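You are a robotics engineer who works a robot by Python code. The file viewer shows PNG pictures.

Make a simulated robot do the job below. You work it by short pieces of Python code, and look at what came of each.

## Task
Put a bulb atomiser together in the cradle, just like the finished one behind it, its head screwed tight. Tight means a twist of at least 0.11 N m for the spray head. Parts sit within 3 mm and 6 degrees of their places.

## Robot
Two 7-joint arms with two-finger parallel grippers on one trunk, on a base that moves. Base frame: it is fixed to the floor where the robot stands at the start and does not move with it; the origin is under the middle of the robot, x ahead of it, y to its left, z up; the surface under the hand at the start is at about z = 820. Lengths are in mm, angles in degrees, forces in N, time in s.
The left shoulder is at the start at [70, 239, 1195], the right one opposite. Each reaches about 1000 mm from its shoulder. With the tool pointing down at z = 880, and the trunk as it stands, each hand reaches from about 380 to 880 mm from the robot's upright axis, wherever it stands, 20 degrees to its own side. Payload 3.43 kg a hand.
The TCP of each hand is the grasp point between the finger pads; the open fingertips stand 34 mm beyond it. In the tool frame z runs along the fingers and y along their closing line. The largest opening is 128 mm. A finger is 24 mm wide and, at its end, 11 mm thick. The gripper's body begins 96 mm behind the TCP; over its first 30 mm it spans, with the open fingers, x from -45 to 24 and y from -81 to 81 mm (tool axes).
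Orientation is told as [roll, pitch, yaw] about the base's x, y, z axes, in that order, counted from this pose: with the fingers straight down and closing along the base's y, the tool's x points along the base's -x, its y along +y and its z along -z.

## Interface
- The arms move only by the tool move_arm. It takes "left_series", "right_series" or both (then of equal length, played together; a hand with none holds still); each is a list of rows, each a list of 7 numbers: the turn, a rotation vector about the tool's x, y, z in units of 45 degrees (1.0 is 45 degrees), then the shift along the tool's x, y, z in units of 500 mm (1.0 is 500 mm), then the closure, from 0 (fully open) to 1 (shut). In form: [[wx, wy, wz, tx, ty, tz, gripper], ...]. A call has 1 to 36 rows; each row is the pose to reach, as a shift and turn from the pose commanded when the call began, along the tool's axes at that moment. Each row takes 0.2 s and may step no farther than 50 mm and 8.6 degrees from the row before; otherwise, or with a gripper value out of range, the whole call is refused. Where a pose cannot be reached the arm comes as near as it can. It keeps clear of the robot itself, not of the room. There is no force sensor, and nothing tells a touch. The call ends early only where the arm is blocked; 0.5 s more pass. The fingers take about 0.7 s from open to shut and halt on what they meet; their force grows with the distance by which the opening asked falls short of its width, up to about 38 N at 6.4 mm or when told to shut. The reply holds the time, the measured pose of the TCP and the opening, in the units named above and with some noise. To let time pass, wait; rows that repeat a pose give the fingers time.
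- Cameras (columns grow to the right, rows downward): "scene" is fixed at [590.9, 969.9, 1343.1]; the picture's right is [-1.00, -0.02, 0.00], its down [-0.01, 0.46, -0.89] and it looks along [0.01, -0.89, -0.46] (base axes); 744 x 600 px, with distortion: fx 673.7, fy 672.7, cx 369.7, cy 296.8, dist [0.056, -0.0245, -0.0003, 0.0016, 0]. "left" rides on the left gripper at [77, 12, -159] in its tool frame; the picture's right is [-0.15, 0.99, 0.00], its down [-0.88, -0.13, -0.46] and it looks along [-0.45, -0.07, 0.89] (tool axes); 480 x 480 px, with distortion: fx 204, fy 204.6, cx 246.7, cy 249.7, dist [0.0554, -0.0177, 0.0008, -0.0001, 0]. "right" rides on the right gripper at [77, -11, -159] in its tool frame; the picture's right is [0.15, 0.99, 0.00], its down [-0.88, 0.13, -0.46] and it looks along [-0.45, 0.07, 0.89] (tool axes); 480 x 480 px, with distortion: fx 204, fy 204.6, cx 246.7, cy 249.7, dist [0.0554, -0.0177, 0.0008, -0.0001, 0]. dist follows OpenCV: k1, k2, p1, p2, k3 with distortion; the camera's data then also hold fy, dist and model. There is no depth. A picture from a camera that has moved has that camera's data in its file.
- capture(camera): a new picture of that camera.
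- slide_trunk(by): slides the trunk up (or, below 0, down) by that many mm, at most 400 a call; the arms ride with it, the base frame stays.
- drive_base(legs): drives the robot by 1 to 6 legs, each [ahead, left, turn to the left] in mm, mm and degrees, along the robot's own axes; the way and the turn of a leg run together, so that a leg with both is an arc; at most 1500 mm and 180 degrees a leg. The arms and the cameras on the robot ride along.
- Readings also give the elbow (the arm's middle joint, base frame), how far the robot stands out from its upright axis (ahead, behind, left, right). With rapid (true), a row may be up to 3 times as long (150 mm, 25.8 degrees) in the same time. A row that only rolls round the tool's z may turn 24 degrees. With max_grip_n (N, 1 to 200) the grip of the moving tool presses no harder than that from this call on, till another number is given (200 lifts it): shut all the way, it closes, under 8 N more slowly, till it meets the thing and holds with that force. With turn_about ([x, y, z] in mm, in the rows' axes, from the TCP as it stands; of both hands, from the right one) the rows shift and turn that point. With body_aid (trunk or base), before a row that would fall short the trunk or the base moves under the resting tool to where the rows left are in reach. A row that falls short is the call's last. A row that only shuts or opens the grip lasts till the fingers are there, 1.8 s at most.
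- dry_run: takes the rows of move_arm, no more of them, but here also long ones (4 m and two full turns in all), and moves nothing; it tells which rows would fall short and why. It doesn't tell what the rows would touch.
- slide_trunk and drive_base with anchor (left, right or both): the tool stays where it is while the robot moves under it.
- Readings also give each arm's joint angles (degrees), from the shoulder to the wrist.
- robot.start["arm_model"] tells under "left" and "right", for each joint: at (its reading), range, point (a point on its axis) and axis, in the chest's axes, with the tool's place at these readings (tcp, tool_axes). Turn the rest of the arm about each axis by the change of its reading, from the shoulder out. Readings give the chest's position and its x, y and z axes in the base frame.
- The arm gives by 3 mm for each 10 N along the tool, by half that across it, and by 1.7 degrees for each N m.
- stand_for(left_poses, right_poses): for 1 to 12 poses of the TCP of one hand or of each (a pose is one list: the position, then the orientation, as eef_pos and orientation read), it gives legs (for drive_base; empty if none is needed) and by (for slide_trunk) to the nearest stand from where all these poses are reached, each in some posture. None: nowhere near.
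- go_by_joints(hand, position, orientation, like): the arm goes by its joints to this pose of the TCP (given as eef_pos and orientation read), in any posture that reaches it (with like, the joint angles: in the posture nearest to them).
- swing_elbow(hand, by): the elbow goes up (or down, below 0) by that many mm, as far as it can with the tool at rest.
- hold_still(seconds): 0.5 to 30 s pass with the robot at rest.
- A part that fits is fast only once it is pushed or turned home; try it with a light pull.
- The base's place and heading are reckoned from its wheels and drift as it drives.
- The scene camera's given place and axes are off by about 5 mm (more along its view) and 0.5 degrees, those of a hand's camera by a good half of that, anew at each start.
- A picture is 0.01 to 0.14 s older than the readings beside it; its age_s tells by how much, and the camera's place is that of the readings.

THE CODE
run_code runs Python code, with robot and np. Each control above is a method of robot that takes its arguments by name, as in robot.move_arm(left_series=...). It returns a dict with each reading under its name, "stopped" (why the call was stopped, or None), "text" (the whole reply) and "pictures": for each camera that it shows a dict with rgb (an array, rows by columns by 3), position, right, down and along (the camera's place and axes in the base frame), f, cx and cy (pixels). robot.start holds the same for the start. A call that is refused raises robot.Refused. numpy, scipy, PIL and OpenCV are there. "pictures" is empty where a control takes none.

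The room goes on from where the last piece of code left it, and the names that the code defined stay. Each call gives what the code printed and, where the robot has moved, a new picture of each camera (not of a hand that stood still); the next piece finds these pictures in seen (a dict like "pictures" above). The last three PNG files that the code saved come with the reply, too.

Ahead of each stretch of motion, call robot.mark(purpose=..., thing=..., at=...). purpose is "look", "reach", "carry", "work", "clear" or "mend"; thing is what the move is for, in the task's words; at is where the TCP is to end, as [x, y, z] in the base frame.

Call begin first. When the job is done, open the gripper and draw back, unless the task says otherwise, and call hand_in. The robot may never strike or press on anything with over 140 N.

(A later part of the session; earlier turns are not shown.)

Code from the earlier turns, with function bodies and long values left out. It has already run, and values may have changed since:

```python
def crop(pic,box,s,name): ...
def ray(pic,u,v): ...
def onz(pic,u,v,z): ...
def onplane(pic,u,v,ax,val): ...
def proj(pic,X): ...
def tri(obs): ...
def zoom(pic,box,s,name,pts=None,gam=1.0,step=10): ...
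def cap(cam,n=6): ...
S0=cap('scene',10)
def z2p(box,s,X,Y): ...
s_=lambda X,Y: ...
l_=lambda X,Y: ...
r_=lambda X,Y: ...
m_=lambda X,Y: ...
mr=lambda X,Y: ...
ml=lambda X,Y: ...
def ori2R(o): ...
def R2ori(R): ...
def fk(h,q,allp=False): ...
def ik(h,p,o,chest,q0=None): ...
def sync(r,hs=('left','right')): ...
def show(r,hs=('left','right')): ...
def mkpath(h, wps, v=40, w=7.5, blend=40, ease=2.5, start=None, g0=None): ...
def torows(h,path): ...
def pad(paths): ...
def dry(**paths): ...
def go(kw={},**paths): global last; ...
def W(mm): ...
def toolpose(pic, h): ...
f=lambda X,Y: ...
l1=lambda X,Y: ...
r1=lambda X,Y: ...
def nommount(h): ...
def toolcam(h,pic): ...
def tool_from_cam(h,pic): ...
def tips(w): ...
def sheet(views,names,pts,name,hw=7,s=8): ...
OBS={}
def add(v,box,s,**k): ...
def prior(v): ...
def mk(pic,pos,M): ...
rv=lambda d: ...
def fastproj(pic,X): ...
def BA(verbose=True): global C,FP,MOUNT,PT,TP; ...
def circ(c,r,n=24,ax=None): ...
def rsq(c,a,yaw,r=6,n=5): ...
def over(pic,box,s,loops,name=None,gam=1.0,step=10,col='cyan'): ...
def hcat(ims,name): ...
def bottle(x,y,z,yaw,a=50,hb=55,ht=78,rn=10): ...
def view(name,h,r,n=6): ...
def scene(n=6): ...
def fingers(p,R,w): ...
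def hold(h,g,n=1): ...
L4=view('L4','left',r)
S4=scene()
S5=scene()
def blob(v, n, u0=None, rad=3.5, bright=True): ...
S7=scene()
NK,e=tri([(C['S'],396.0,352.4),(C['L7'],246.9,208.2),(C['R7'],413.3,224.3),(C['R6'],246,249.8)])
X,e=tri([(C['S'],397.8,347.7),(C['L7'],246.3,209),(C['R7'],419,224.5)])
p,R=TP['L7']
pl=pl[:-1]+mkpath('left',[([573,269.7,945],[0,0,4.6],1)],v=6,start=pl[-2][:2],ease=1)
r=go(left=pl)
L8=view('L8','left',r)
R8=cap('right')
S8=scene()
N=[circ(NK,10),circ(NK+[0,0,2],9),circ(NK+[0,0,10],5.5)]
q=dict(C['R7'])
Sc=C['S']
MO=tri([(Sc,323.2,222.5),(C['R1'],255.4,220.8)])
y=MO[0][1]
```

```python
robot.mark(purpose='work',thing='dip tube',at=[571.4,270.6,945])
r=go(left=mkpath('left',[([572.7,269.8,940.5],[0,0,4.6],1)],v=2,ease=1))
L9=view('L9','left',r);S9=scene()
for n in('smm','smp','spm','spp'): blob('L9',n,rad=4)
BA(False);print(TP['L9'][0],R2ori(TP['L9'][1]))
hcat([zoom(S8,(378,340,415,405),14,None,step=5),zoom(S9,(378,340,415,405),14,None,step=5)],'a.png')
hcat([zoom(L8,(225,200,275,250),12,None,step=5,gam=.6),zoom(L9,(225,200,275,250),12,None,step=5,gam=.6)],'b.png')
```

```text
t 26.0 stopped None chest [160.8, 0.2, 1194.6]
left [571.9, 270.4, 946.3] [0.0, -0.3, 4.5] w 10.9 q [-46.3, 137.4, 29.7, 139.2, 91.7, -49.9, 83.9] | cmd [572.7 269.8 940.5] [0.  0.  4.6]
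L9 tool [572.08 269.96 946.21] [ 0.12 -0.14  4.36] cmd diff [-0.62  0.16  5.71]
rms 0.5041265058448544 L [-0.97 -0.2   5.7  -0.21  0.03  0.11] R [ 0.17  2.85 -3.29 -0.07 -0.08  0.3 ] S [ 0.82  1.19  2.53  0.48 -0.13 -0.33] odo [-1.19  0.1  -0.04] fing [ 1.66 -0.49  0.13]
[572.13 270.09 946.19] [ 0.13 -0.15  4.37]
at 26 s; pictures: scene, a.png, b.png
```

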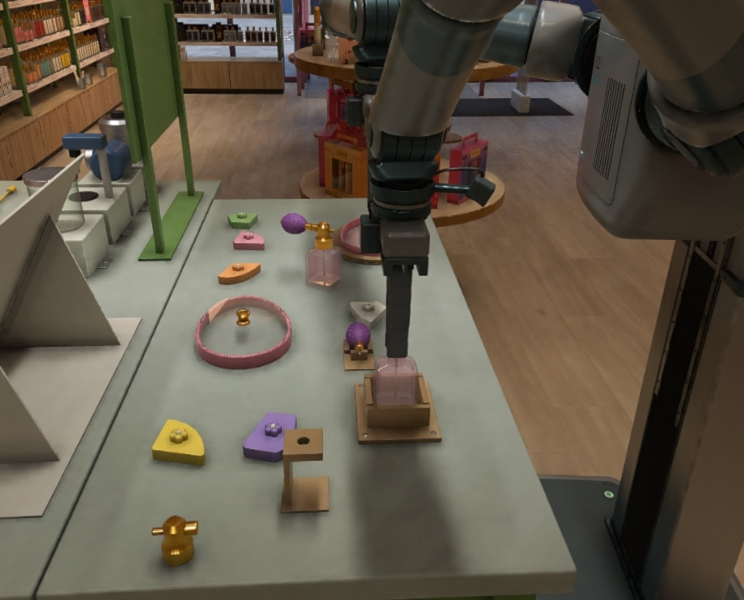

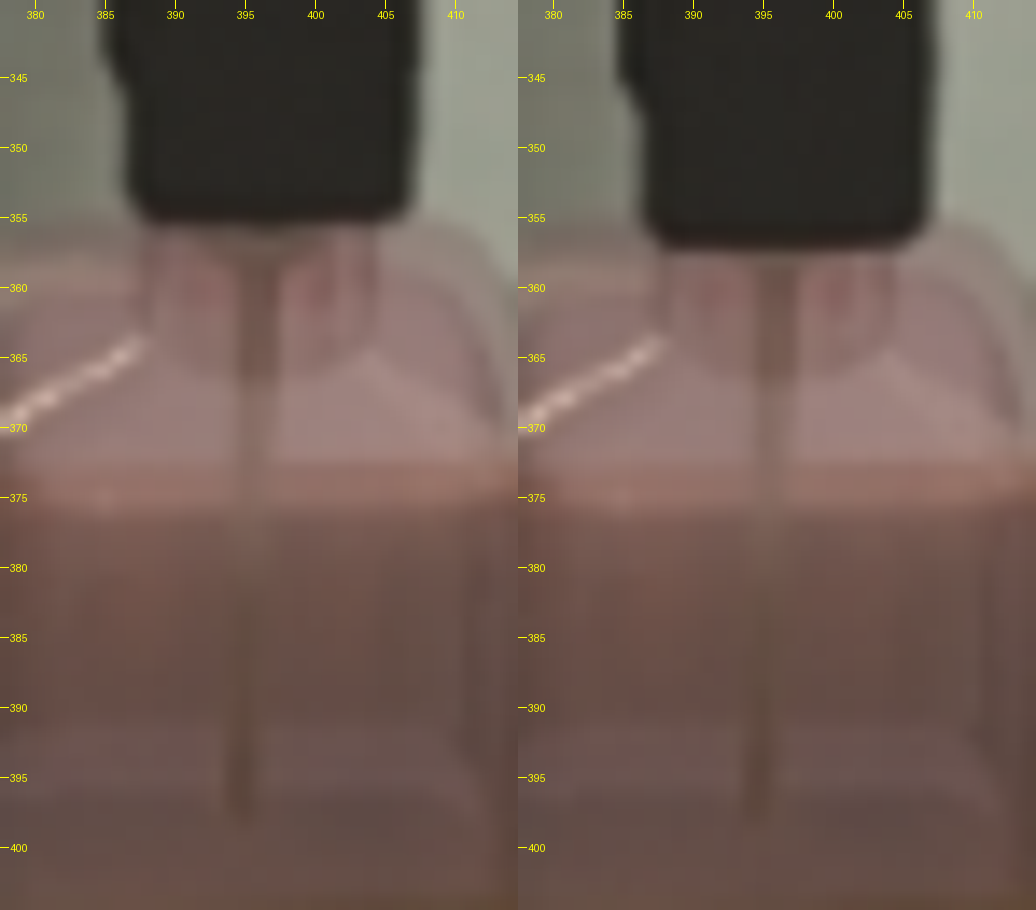

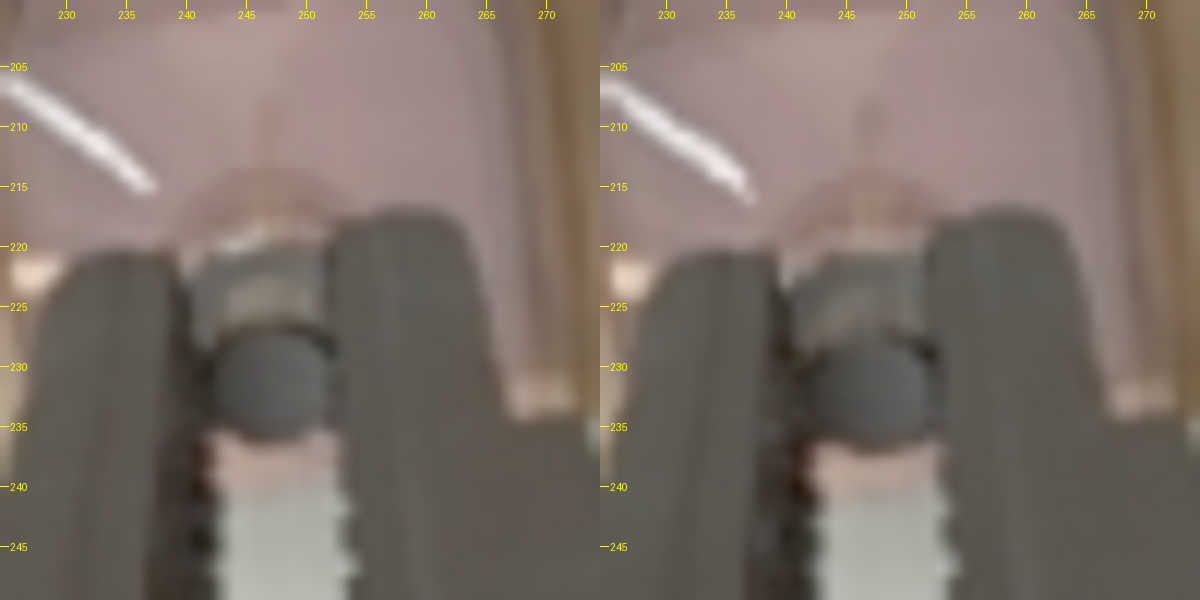

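```python
def prof(pic,u0,u1,v0,v1,ch=1):
    a=pic['rgb'][v0:v1,u0:u1,ch].astype(float).mean(1);return ' '.join(f'{v0+i}:{x:.0f}' for i,x in enumerate(a))
print('S4 finger',prof(S4,298,306,440,452));print('S5 finger',prof(S5,265,271,366,376))
print('S7 finger',prof(S7,405,409,296,306));print('S8 finger',prof(S8,402,405,351,360,0));print('S9 finger',prof(S9,400,404,352,362,0))
print('S7 plug',prof(S7,396,398,299,309));print('S8 plug',prof(S8,393,395,353,363,0))
print('S7 tip',prof(S7,397,399,343,353));print('S9 tip',prof(S9,394,396,392,403,0));print('S5 tip',prof(S5,281,283,421,431,2));print('S0 tip',prof(S0,304,306,487,497,0));print('model tip',prof(S0,323,325,270,281,0))
print('S7 neck',prof(S7,392,396,343,353,1))
Sc=C['S']
for v,w in(('L3',10.8),('L5',10.8),('L7',10.8),('L8',10.8),('L9',10.8)):
    p,R=TP[v];print(v,p,fastproj(Sc,p+R@np.array([0,(w+1.6)/2+9,34]))[0],'tip',fastproj(Sc,p+R@np.array([1,0,107]))[0],'plug',fastproj(Sc,p+R@np.array([1,6,45]))[0])
hcat([zoom(S7,(383,290,415,315),16,None,step=5),zoom(S5,(260,360,295,385),16,None,step=5)],'a.png')
```

```text
S4 finger 440:37 441:38 442:38 443:37 444:37 445:36 446:32 447:29 448:27 449:24 450:24 451:29
S5 finger 366:39 367:40 368:40 369:40 370:40 371:41 372:83 373:155 374:163 375:161
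S7 finger 296:38 297:38 298:37 299:34 300:51 301:119 302:162 303:164 304:163 305:164
S8 finger 351:41 352:41 353:42 354:40 355:55 356:110 357:130 358:132 359:132
S9 finger 352:41 353:41 354:41 355:41 356:40 357:64 358:125 359:133 360:135 361:138
S7 plug 299:40 300:40 301:57 302:98 303:111 304:116 305:138 306:156 307:158 308:156
S8 plug 353:41 354:39 355:48 356:88 357:106 358:113 359:127 360:132 361:134 362:138
S7 tip 343:94 344:96 345:95 346:94 347:94 348:104 349:132 350:136 351:134 352:133
S9 tip 392:97 393:95 394:93 395:94 396:94 397:94 398:96 399:100 400:100 401:100 402:100
S5 tip 421:88 422:88 423:90 424:92 425:97 426:106 427:119 428:122 429:118 430:115
S0 tip 487:62 488:62 489:62 490:63 491:70 492:79 493:80 494:80 495:80 496:80
model tip 270:130 271:129 272:126 273:124 274:124 275:128 276:143 277:144 278:141 279:141 280:144
S7 neck 343:143 344:144 345:143 346:144 347:142 348:135 349:130 350:128 351:126 352:124
L3 [669.29 419.62 931.84] [301.56 446.16] tip [305.83 490.85] plug [303.31 448.76]
L5 [ 684.59  450.5  1040.99] [275.41 371.71] tip [281.83 426.7 ] plug [277.89 376.2 ]
L7 [ 570.47  271.33 1021.27] [399.38 300.53] tip [397.46 348.18] plug [399.23 305.25]
L8 [571.77 270.44 948.87] [396.77 354.14] tip [395.06 397.07] plug [396.67 357.81]
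L9 [572.13 270.09 946.19] [396.4 355.9] tip [394.72 398.79] plug [396.32 359.57]
at 26 s; pictures: a.png
```

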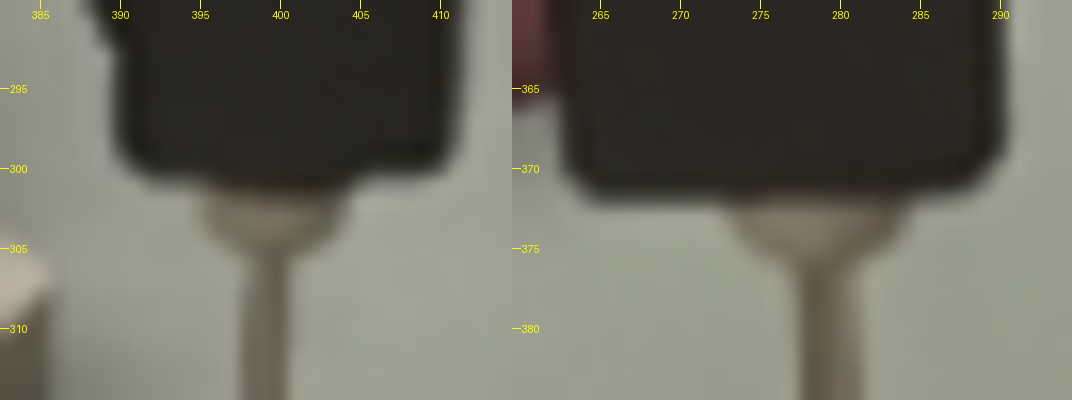

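```python
def head(x,y,z,yaw,rc=14.5,hc=16,hs=33):
    d=np.array([np.cos(np.radians(yaw)),np.sin(np.radians(yaw)),0]);c=np.array([x,y,z])   # d: socket direction
    return [circ(c,rc),circ(c+[0,0,hc],rc),circ(c+[0,0,hc+5],9.5),circ(c+[0,0,38],9.5),circ(c+[0,0,44],6),circ(c+[0,0,hs]+21*d,5.5,ax=d),circ(c+[0,0,hs]-19*d,3,ax=d)]
L4c=dict(C['L3']);L4c['rgb']=L4['rgb']
print(tri([(Sc,174,520.5),(C['L1'],315.7,240.5),(C['L0'],314.3,295)]))
H=head(785,500,819,184.6)
ims=[]
for pic in (Sc,L4c,C['L7'],C['R7'],C['L1'],C['L0']):
    u=fastproj(pic,[785,500,840])[0].round().astype(int);hw=32 if pic is Sc else 20
    ims.append(over(pic,(u[0]-hw,u[1]-hw,u[0]+hw,u[1]+hw),230/hw,H))
hcat(ims[:3],'a.png');hcat(ims[3:],'b.png')
```

```text
(array([782.4 , 498.62, 859.95]), [0.5, 0.1, 0.3])
at 26 s; pictures: a.png, b.png
```

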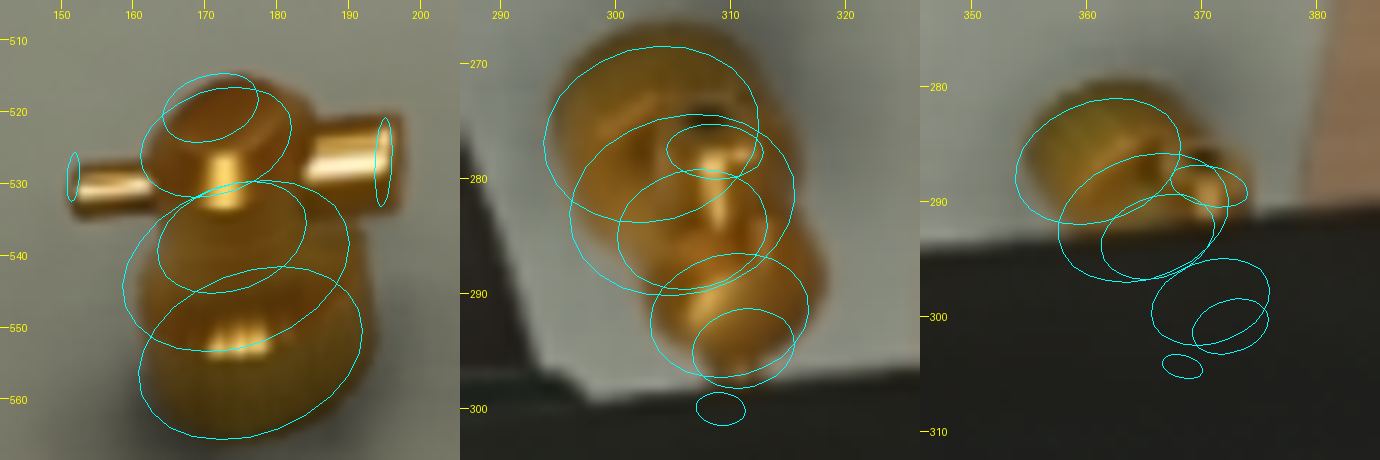

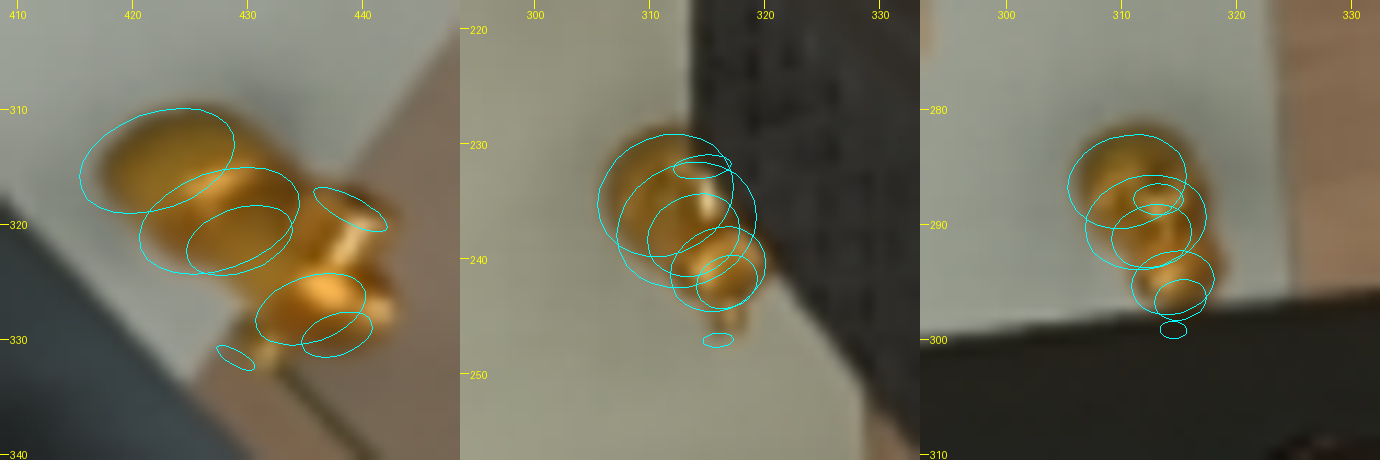

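```python
robot.mark(purpose='clear',thing='dip tube',at=[572,270,985])
p0=np.array([572.7,269.8,945.5]);Rr=ori2R([0,0,4.6])
pl=[(p0,Rr,1.0),(p0,Rr,W(34))]
r=go(left=pl)
pl=mkpath('left',[([572.7,269.8,1000],[0,0,4.6],W(40)),([770,487,1000],[0,0,27],W(56)),([783.5,500.5,920],[0,0,28],W(56))],v=38,blend=38)
dry(left=pl)
robot.mark(purpose='reach',thing='spray head',at=[783,501,920])
r=go(left=pl)
L10=view('L10','left',r);S10=scene(10);R10=cap('right')
H=head(783,501,819,184.6,hs=32)
over(L10,(205,185,290,260),12,H,'a.png')
hcat([zoom(S10,(378,335,415,405),14,None,step=5),over(S10,(378,335,415,405),14,N,None,step=5)],'b.png')
q=dict(C['R7']);q['rgb']=R10['rgb'];over(q,(380,195,440,245),12,N,'c.png')
```

```text
t 27.0 stopped None chest [162.5, 1.4, 1195.0]
left [570.6, 269.2, 945.6] [0.0, -0.2, 4.3] w 34.0 q [-46.4, 137.4, 29.6, 139.4, 91.5, -49.9, 84.2] | cmd [572.7 269.8 945.5] [0.  0.  4.6]
14 every row is in reach
t 30.4 stopped None chest [162.9, 0.9, 1195.5]
left [782.0, 500.9, 921.1] [-0.1, -0.4, 27.8] w 56.0 q [-57.5, 129.3, 28.6, 86.4, 115.5, -58.3, 45.6] | cmd [783.5 500.5 920. ] [ 0.  0. 28.]
L10 tool [782.84 501.24 920.99] [-0.03 -0.25 27.65] cmd diff [-0.66  0.74  0.99]
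at 30 s; pictures: scene, left, a.png, b.png, c.png
```

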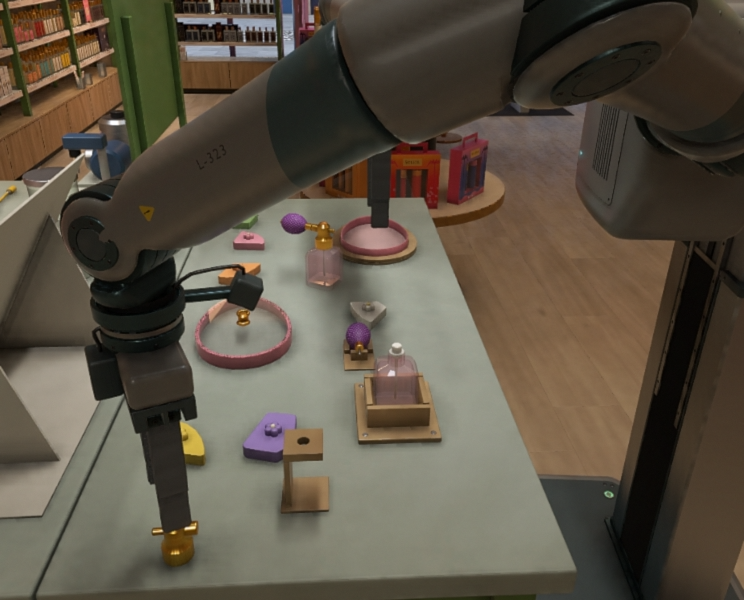

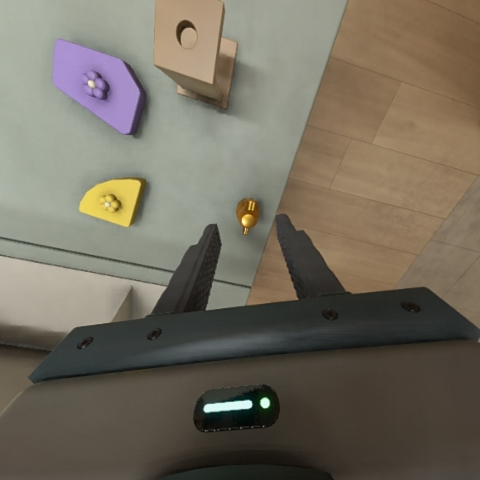

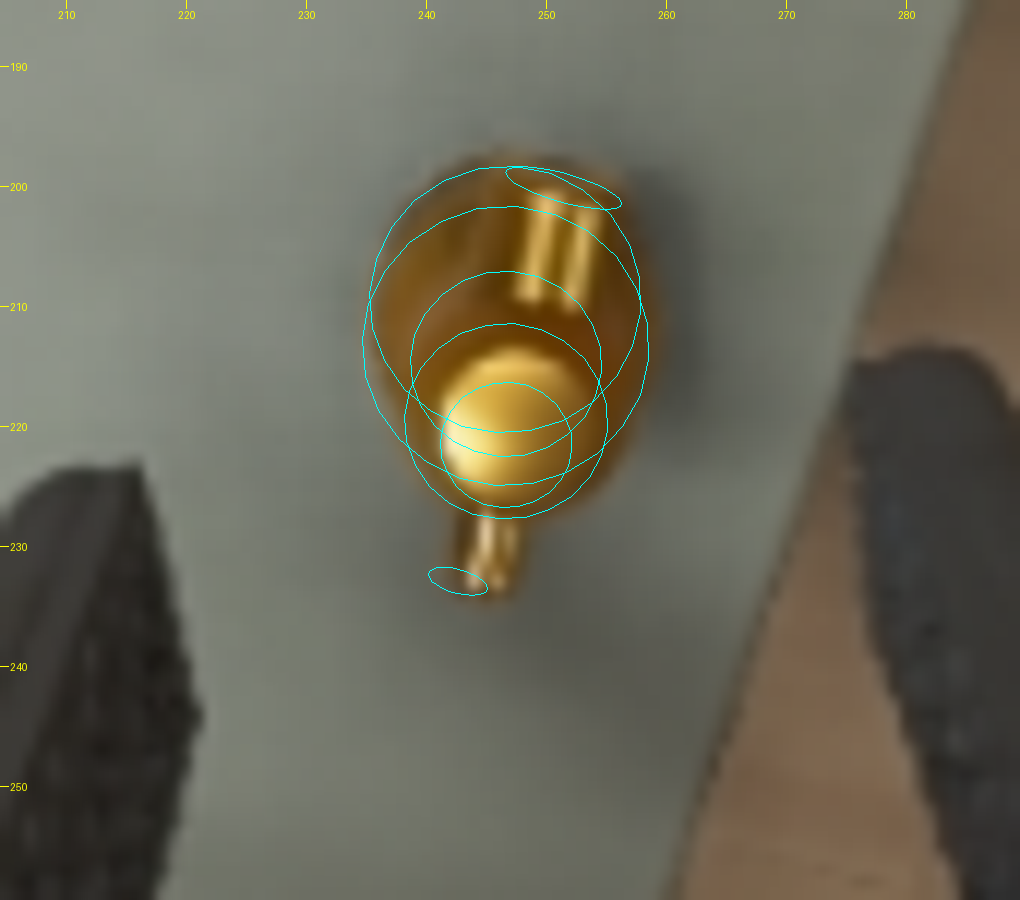

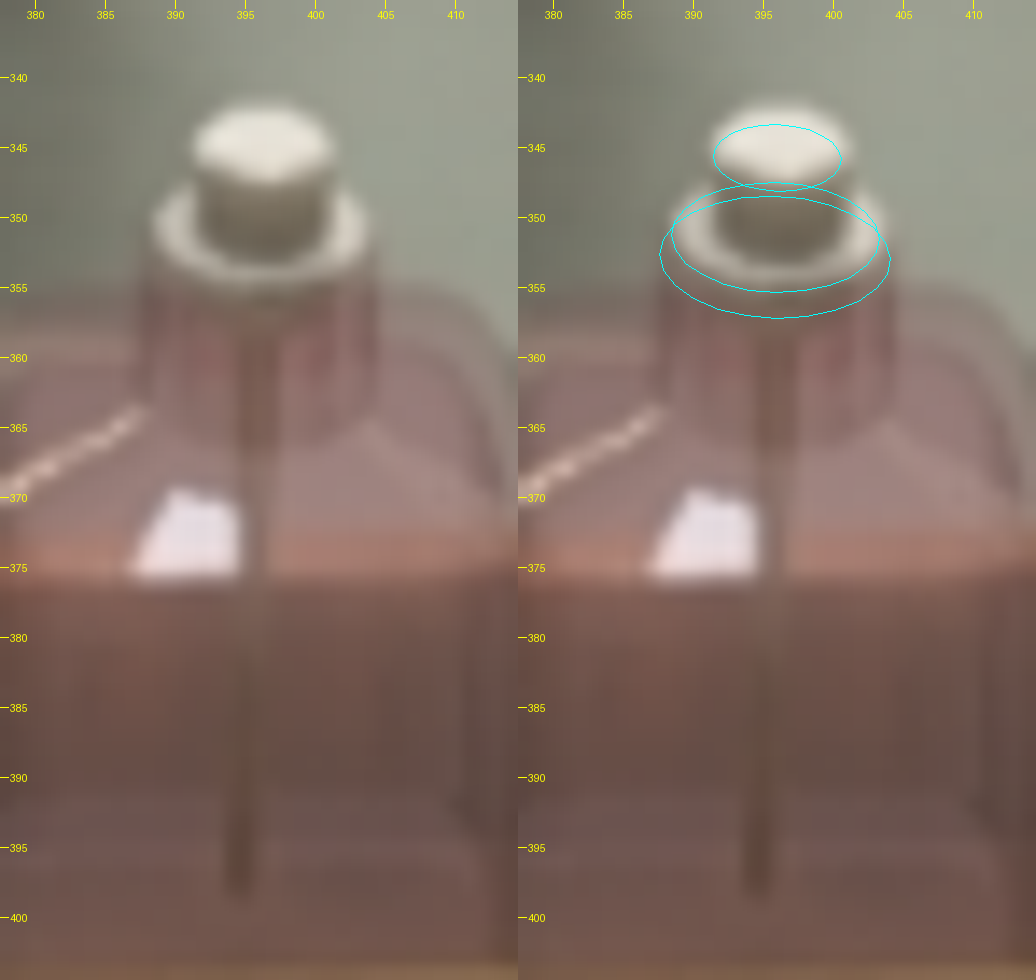

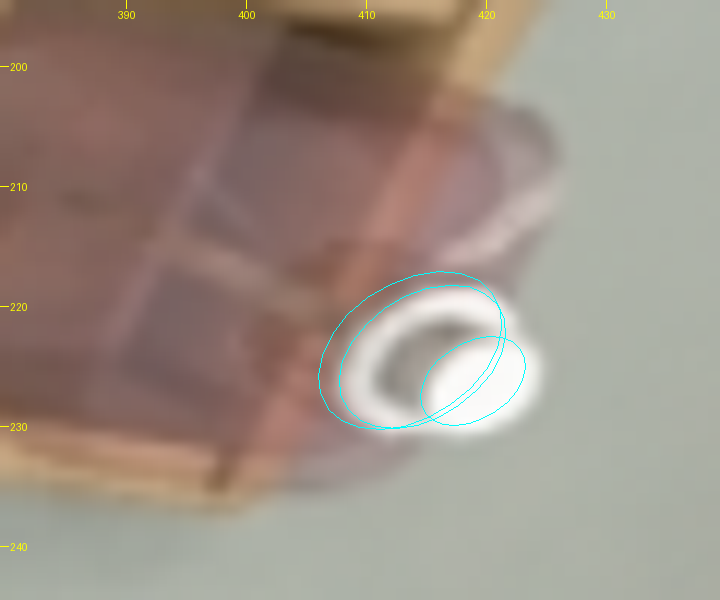

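```python
for n in('pu',): print(blob('L10',n,rad=3.5),fastproj(C['L10'],PT[n])[0])
zoom(L10,(70,0,250,230),4.5,'c.png',pts=fastproj(C['L10'],np.array([PT[n] for n in('pu','ye','tpp','tpm')])))
H=head(782.2,501.5,819,188.3,hs=31.5)
hcat([over(L10,(225,190,270,242),13,H,step=5),over(S0 if 0 else C['S'],(143,508,205,572),10,H,step=5)],'a.png')
```

```text
[89.77 82.98] [89.65 84.09]
at 30 s; pictures: c.png, a.png
```

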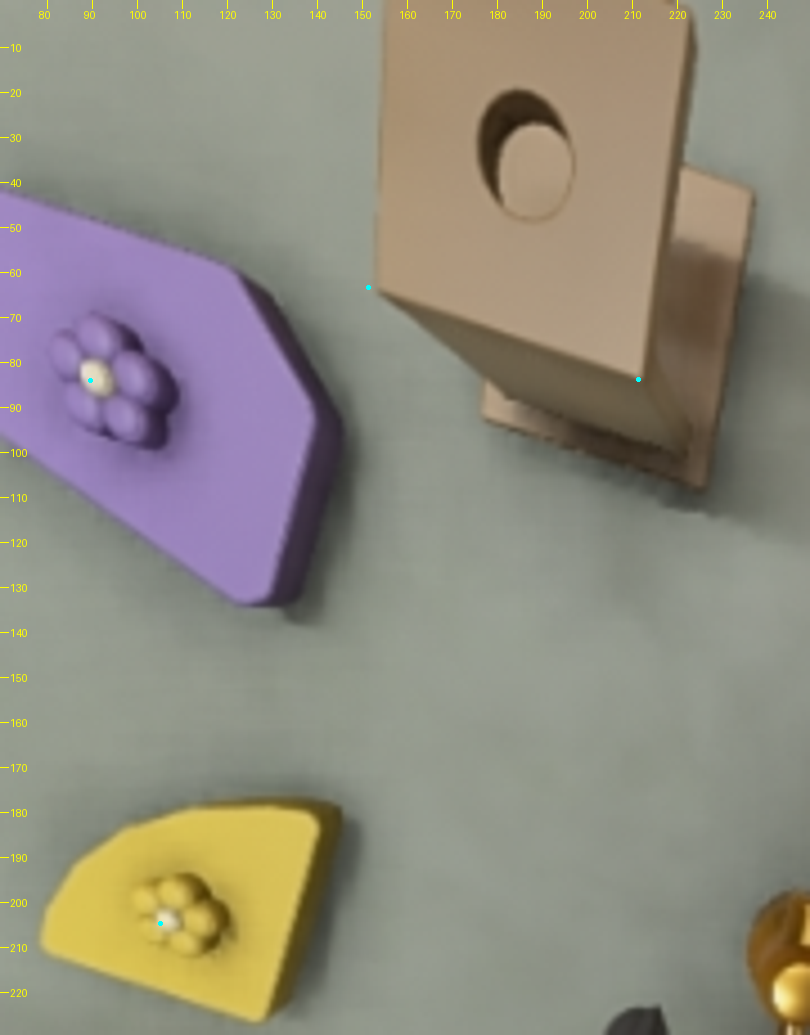

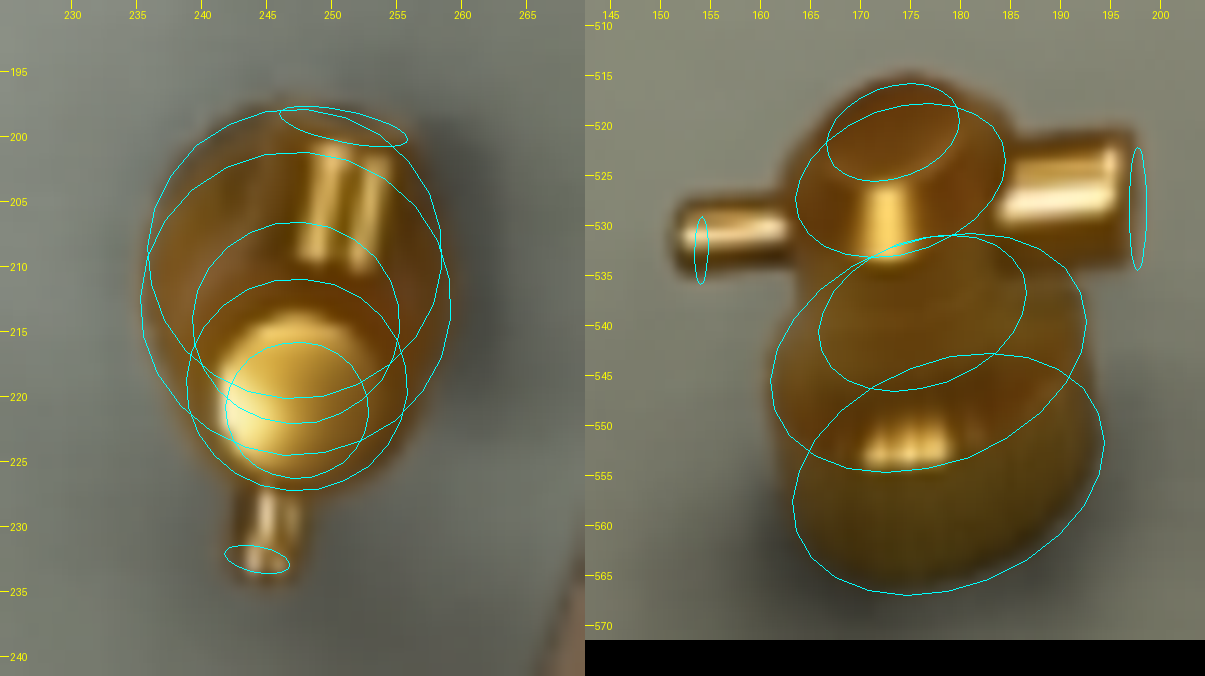

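```python
OBS['L10','pu']=np.array([90.5,83.3]);add('L10',(70,0),4.5,ye=(166,920),tpp=(644,377),tpm=(375,289))
BA(False);print(TP['L10'][0],R2ori(TP['L10'][1]))
pl=mkpath('left',[([782.9,500.8,885],[0,0.2,31],W(48)),([782.9,500.8,856],[0,0.2,31],W(44))],v=16,blend=5,ease=2)
robot.mark(purpose='reach',thing='spray head',at=[782.4,501.2,856.5])
r=go(left=pl)
L11=view('L11','left',r)
X=TP['L11'][0]
over(L11,(215,195,280,262),13,head(X[0],X[1],819,188.3,hs=32.5),'a.png',step=5,gam=.8)
```

```text
rms 0.5050422802786301 L [-1.02 -0.02  5.33 -0.16  0.04  0.08] R [ 0.15  2.93 -3.59 -0.04 -0.07  0.28] S [ 0.15  1.71  2.53  0.53 -0.09 -0.46] odo [-1.14  0.12 -0.04] fing [ 1.85 -0.47  0.18]
[783.16 500.99 921.18] [-0.05 -0.26 27.68]
t 32.2 stopped None chest [163.1, 0.9, 1195.5]
left [782.4, 500.1, 857.3] [-0.1, 0.1, 31.2] w 44.9 q [-64.9, 130.5, 28.6, 84.3, 115.2, -52.2, 48.6] | cmd [782.9 500.8 856. ] [-0.   0.2 31. ]
L11 tool [782.57 501.55 857.65] [-0.03  0.23 31.2 ] cmd diff [-0.33  0.75  1.65]
at 32 s; pictures: scene, left, a.png
```

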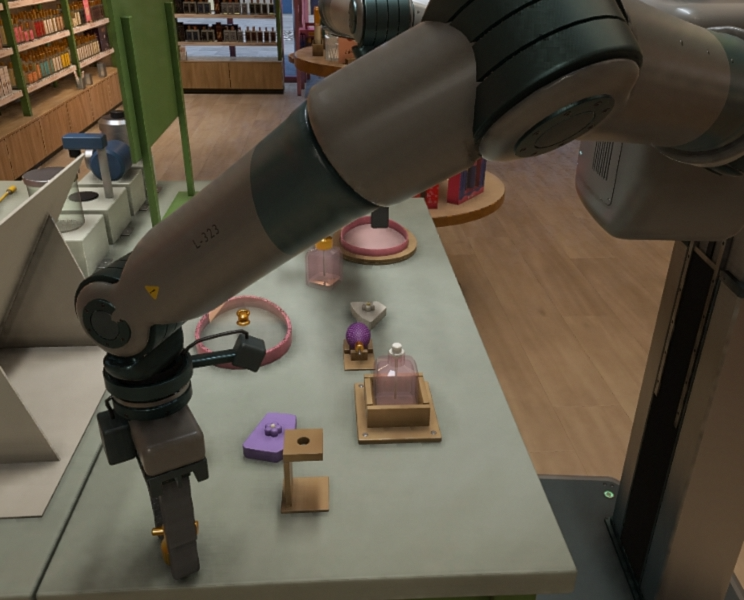

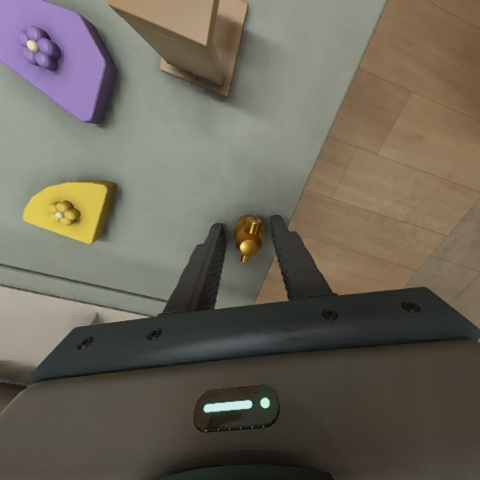

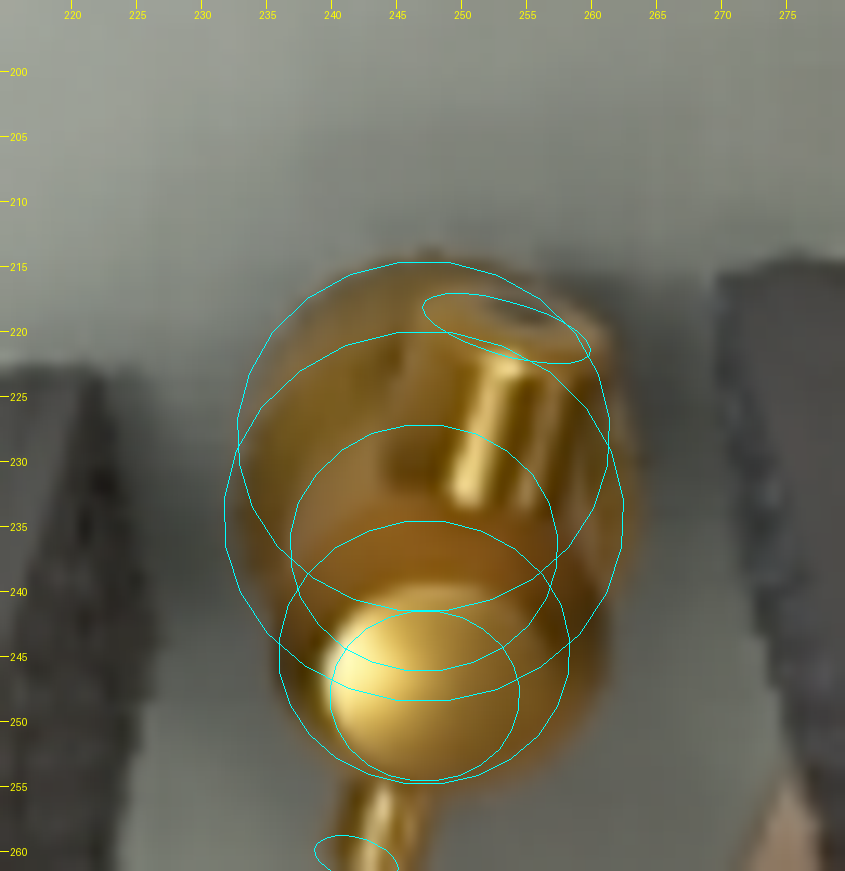

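```python
r=go(kw=dict(max_grip_n=26),left=hold('left',1.0))
L12=view('L12','left',r);S12=scene()
X=TP['L12'][0]
hcat([over(L12,(215,200,280,275),11,head(X[0],X[1],819,188.3,hs=32.5),None,step=5,gam=.8),zoom(S12,(143,508,215,585),10,None,gam=.7)],'a.png')
pl=mkpath('left',[([782,500,985],[0,0.2,33],1),([600,300,1000],[0,0.1,72],1),([572.3,269.8,995],[0,0.1,76],1),([572.3,269.8,966],[0,0.1,76],1)],v=38,blend=35,ease=3)
dry(left=pl)
```

```text
t 33.8 stopped None chest [163.0, 0.9, 1195.5]
left [782.7, 500.6, 857.1] [-0.4, -0.2, 31.0] w 28.1 q [-64.8, 130.3, 28.6, 84.5, 115.0, -51.8, 48.6] | cmd [782.9 500.8 856. ] [-0.   0.2 31. ]
L12 tool [782.14 501.29 856.9 ] [-0.35  0.05 31.05] cmd diff [-0.76  0.49  0.9 ]
16 every row is in reach
at 34 s; pictures: scene, left, a.png
```

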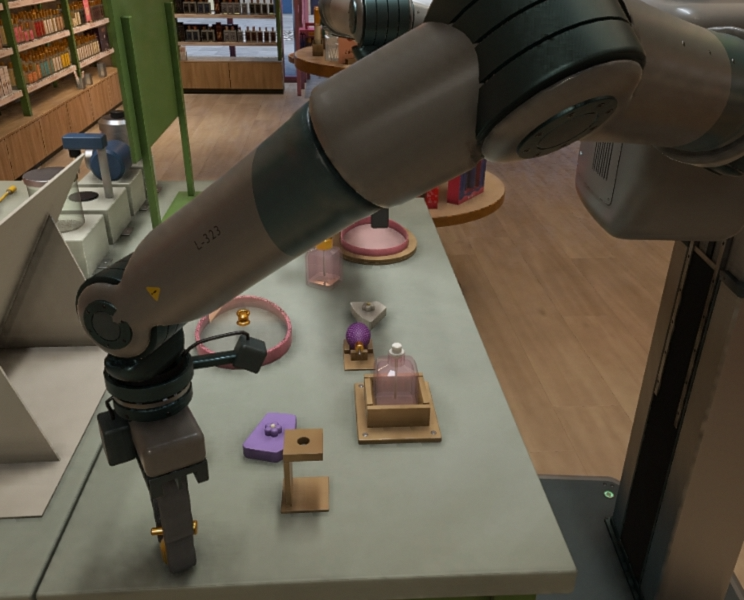

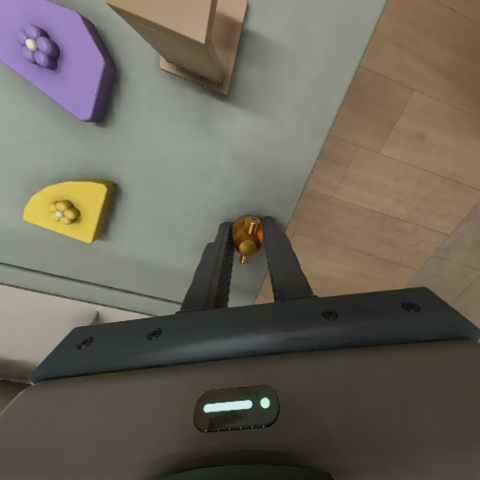

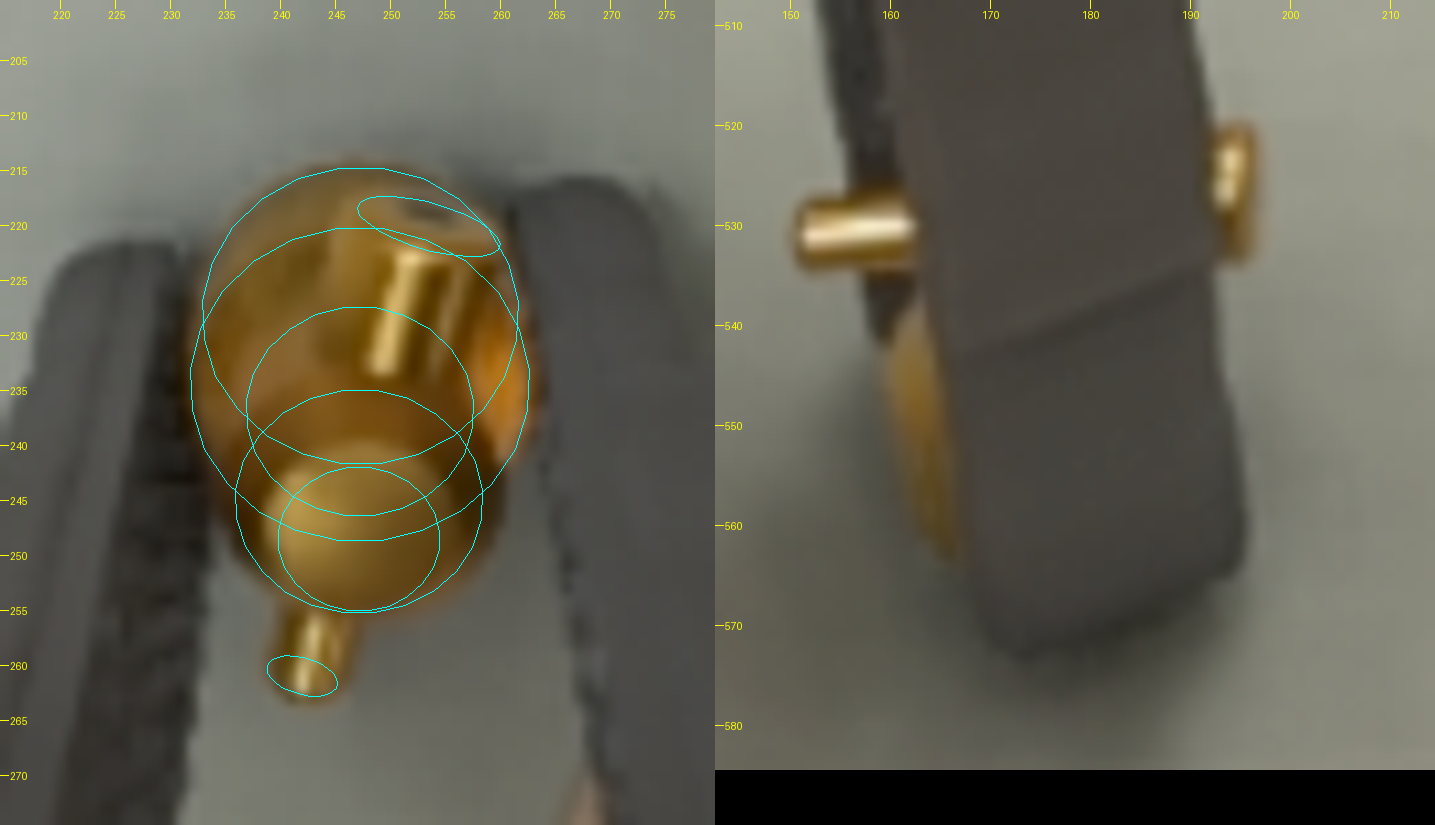

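```python
robot.mark(purpose='carry',thing='spray head',at=[571.4,270.6,966])
r=go(left=pl)
L13=view('L13','left',r);S13=scene();R13=dict(C['R7']);R13['rgb']=cap('right')['rgb']
for n in('smm','smp','spm','spp'): print(n,fastproj(C['L13'],PT[n])[0])
X=TP['L13'][0];NK2=np.array([571.3,270.6,908.3]);N=[circ(NK2,10),circ(NK2+[0,0,2],9),circ(NK2+[0,0,10],5.5)]
H=head(X[0],X[1],X[2]-38,233.3,hs=32.5)
hcat([over(L13,(185,160,310,275),6,H+N,gam=.8),over(S13,(365,290,430,375),8,H+N)],'a.png')
over(R13,(380,195,480,265),12,H+N,'b.png')
```

```text
t 37.7 stopped None chest [162.6, 0.4, 1194.4]
left [570.3, 269.4, 966.4] [-0.1, 0.1, 76.0] w 28.1 q [-43.1, 136.8, 30.4, 139.6, 96.0, -51.3, 153.1] | cmd [572.3 269.8 966. ] [ 0.   0.1 76. ]
L13 tool [571.96 270.19 966.3 ] [-0.3   0.15 76.05] cmd diff [-0.34  0.39  0.3 ]
smm [258.65 152.93]
smp [288.17 220.51]
spm [205.18 183.39]
spp [239.98 243.12]
at 38 s; pictures: scene, left, a.png, b.png
```

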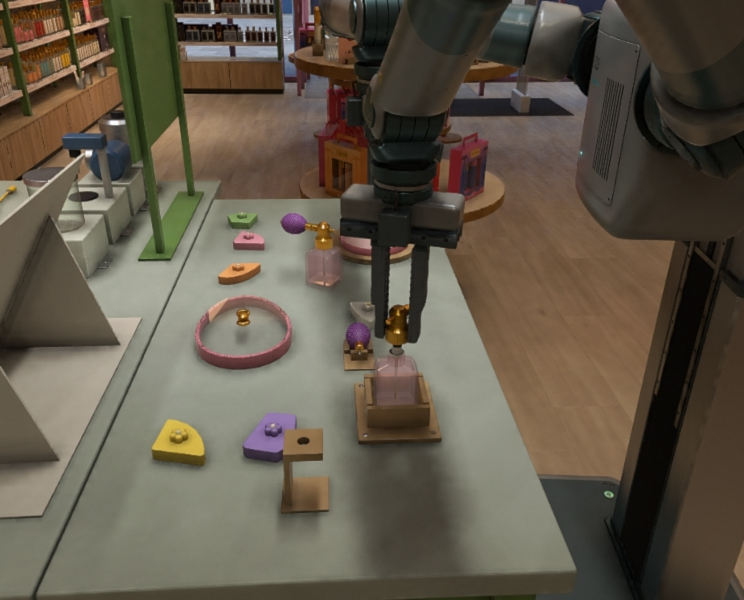

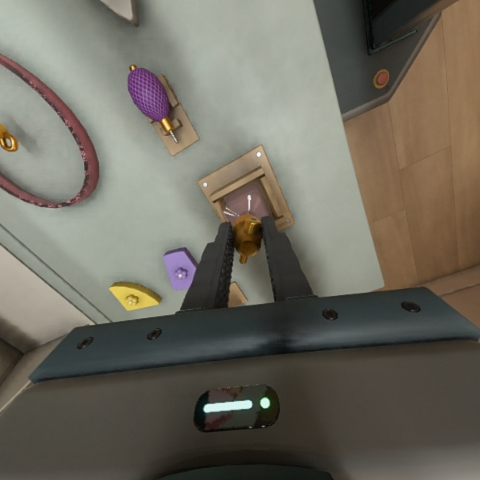

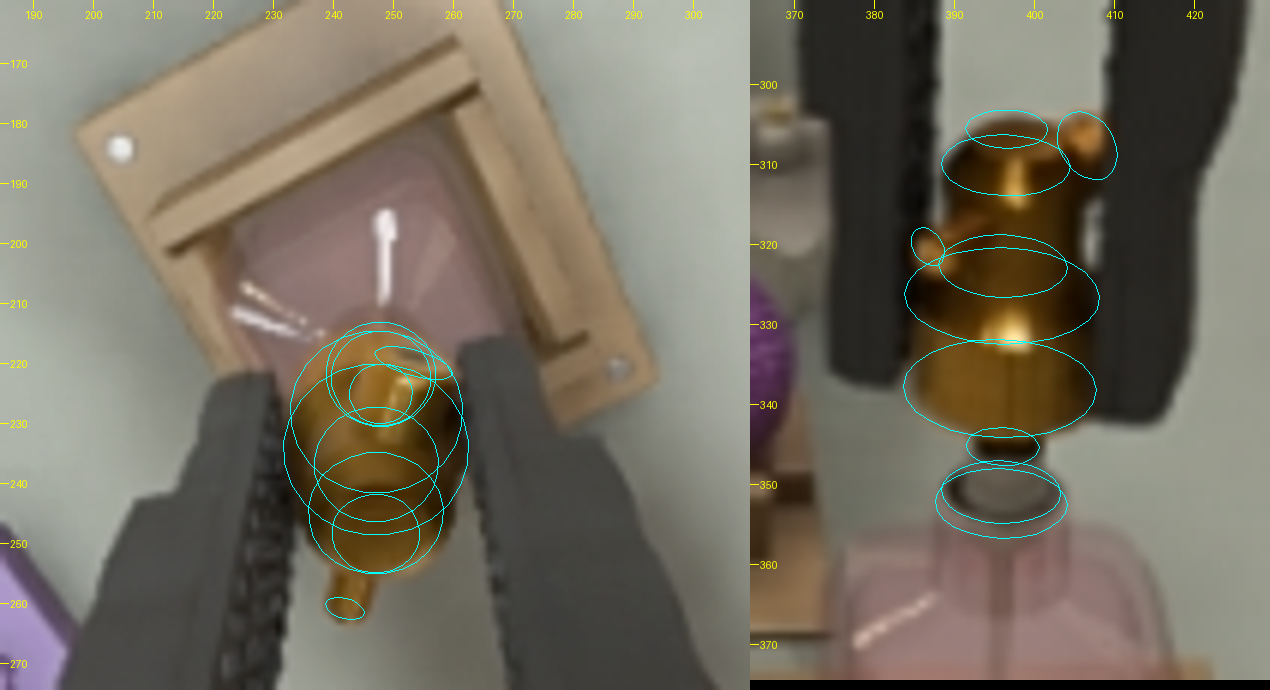

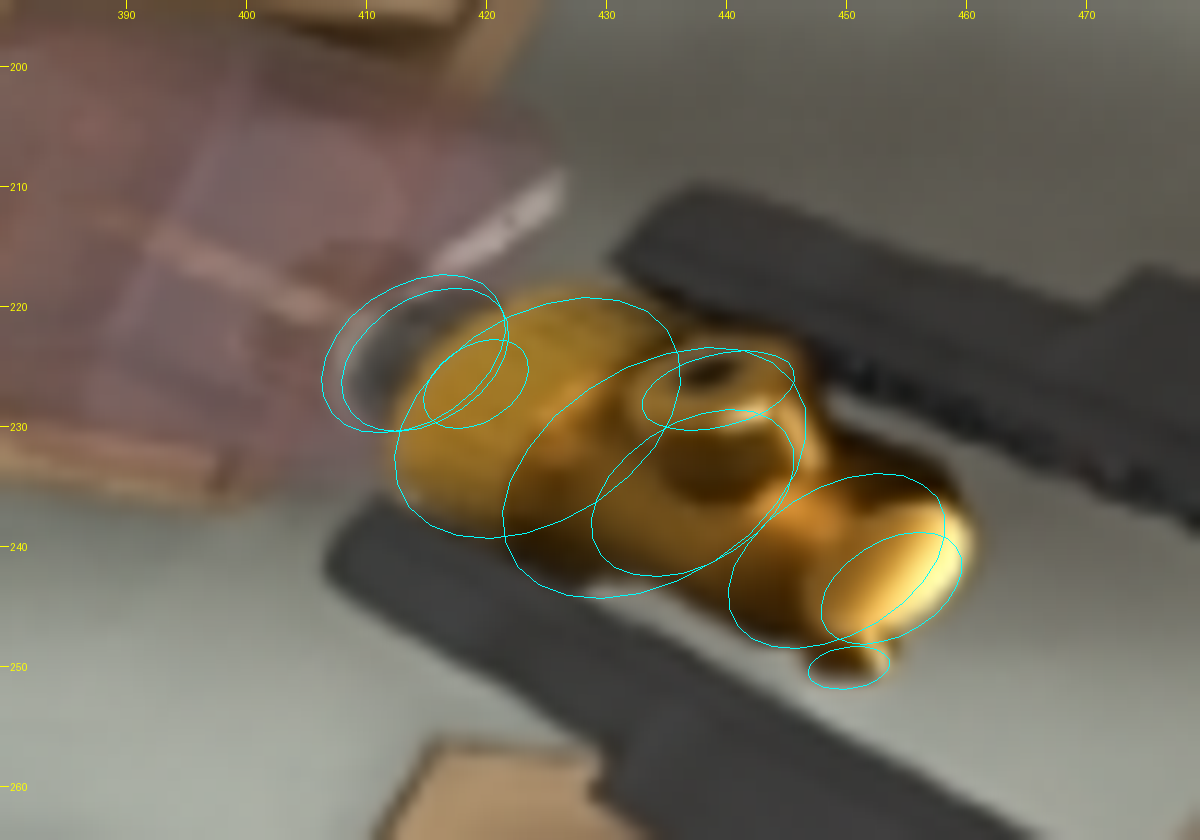

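```python
for n in('smm','spm','smp'): blob('L13',n,rad=3.5)
BA(False);print(TP['L13'][0],R2ori(TP['L13'][1]))
AX=np.array([572.7,270.1])
pl=mkpath('left',[([*AX,957],[0.15,0.05,76],1),([*AX,938.5],[0.15,0.05,76],1)],v=5,blend=2,ease=1.5)
robot.mark(purpose='carry',thing='spray head',at=[571.3,270.6,939])
r=go(left=pl)
L14=view('L14','left',r);S14=scene();R14=dict(C['R7']);R14['rgb']=cap('right')['rgb']
for n in('smm','spm','smp'): blob('L14',n,rad=3.5)
BA(False);print(TP['L14'][0],R2ori(TP['L14'][1]))
hcat([zoom(S13,(370,295,425,375),11,None,step=5,gam=.8),zoom(S14,(370,295,425,375),11,None,step=5,gam=.8)],'a.png')
hcat([zoom(L13,(220,200,275,270),11,None,step=5,gam=.8),zoom(L14,(220,200,275,270),11,None,step=5,gam=.8)],'b.png')
zoom(R14,(380,195,480,265),12,'c.png')
```

```text
rms 0.5048463066786375 L [-1.16 -0.07  5.39 -0.18  0.09  0.09] R [ 0.05  2.82 -3.27 -0.07 -0.04  0.29] S [ 0.36  1.4   2.64  0.49 -0.11 -0.44] odo [-1.15  0.06 -0.04] fing [ 1.73 -0.48  0.15]
[571.52 269.88 966.41] [-0.27  0.17 76.05]
t 39.6 stopped None chest [162.0, 2.1, 1194.0]
left [570.0, 270.2, 943.5] [-0.1, 0.0, 76.0] w 28.1 q [-46.5, 137.6, 29.2, 139.3, 91.2, -49.4, 156.0] | cmd [572.7 270.1 938.5] [ 0.15  0.05 76.  ]
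L14 tool [570.81 271.38 944.25] [-0.2  -0.02 76.12] cmd diff [-1.89  1.28  5.75]
rms 0.5124870550099069 L [-1.16 -0.09  4.75 -0.18  0.08  0.09] R [ 0.03  2.86 -3.88 -0.06 -0.03  0.29] S [ 0.68  0.95  2.47  0.5  -0.11 -0.44] odo [-1.12  0.08 -0.04] fing [ 2.12 -0.44  0.32]
[571.15 270.94 944.18] [-0.22 -0.01 76.1 ]
at 40 s; pictures: scene, left, a.png, b.png, c.png
```

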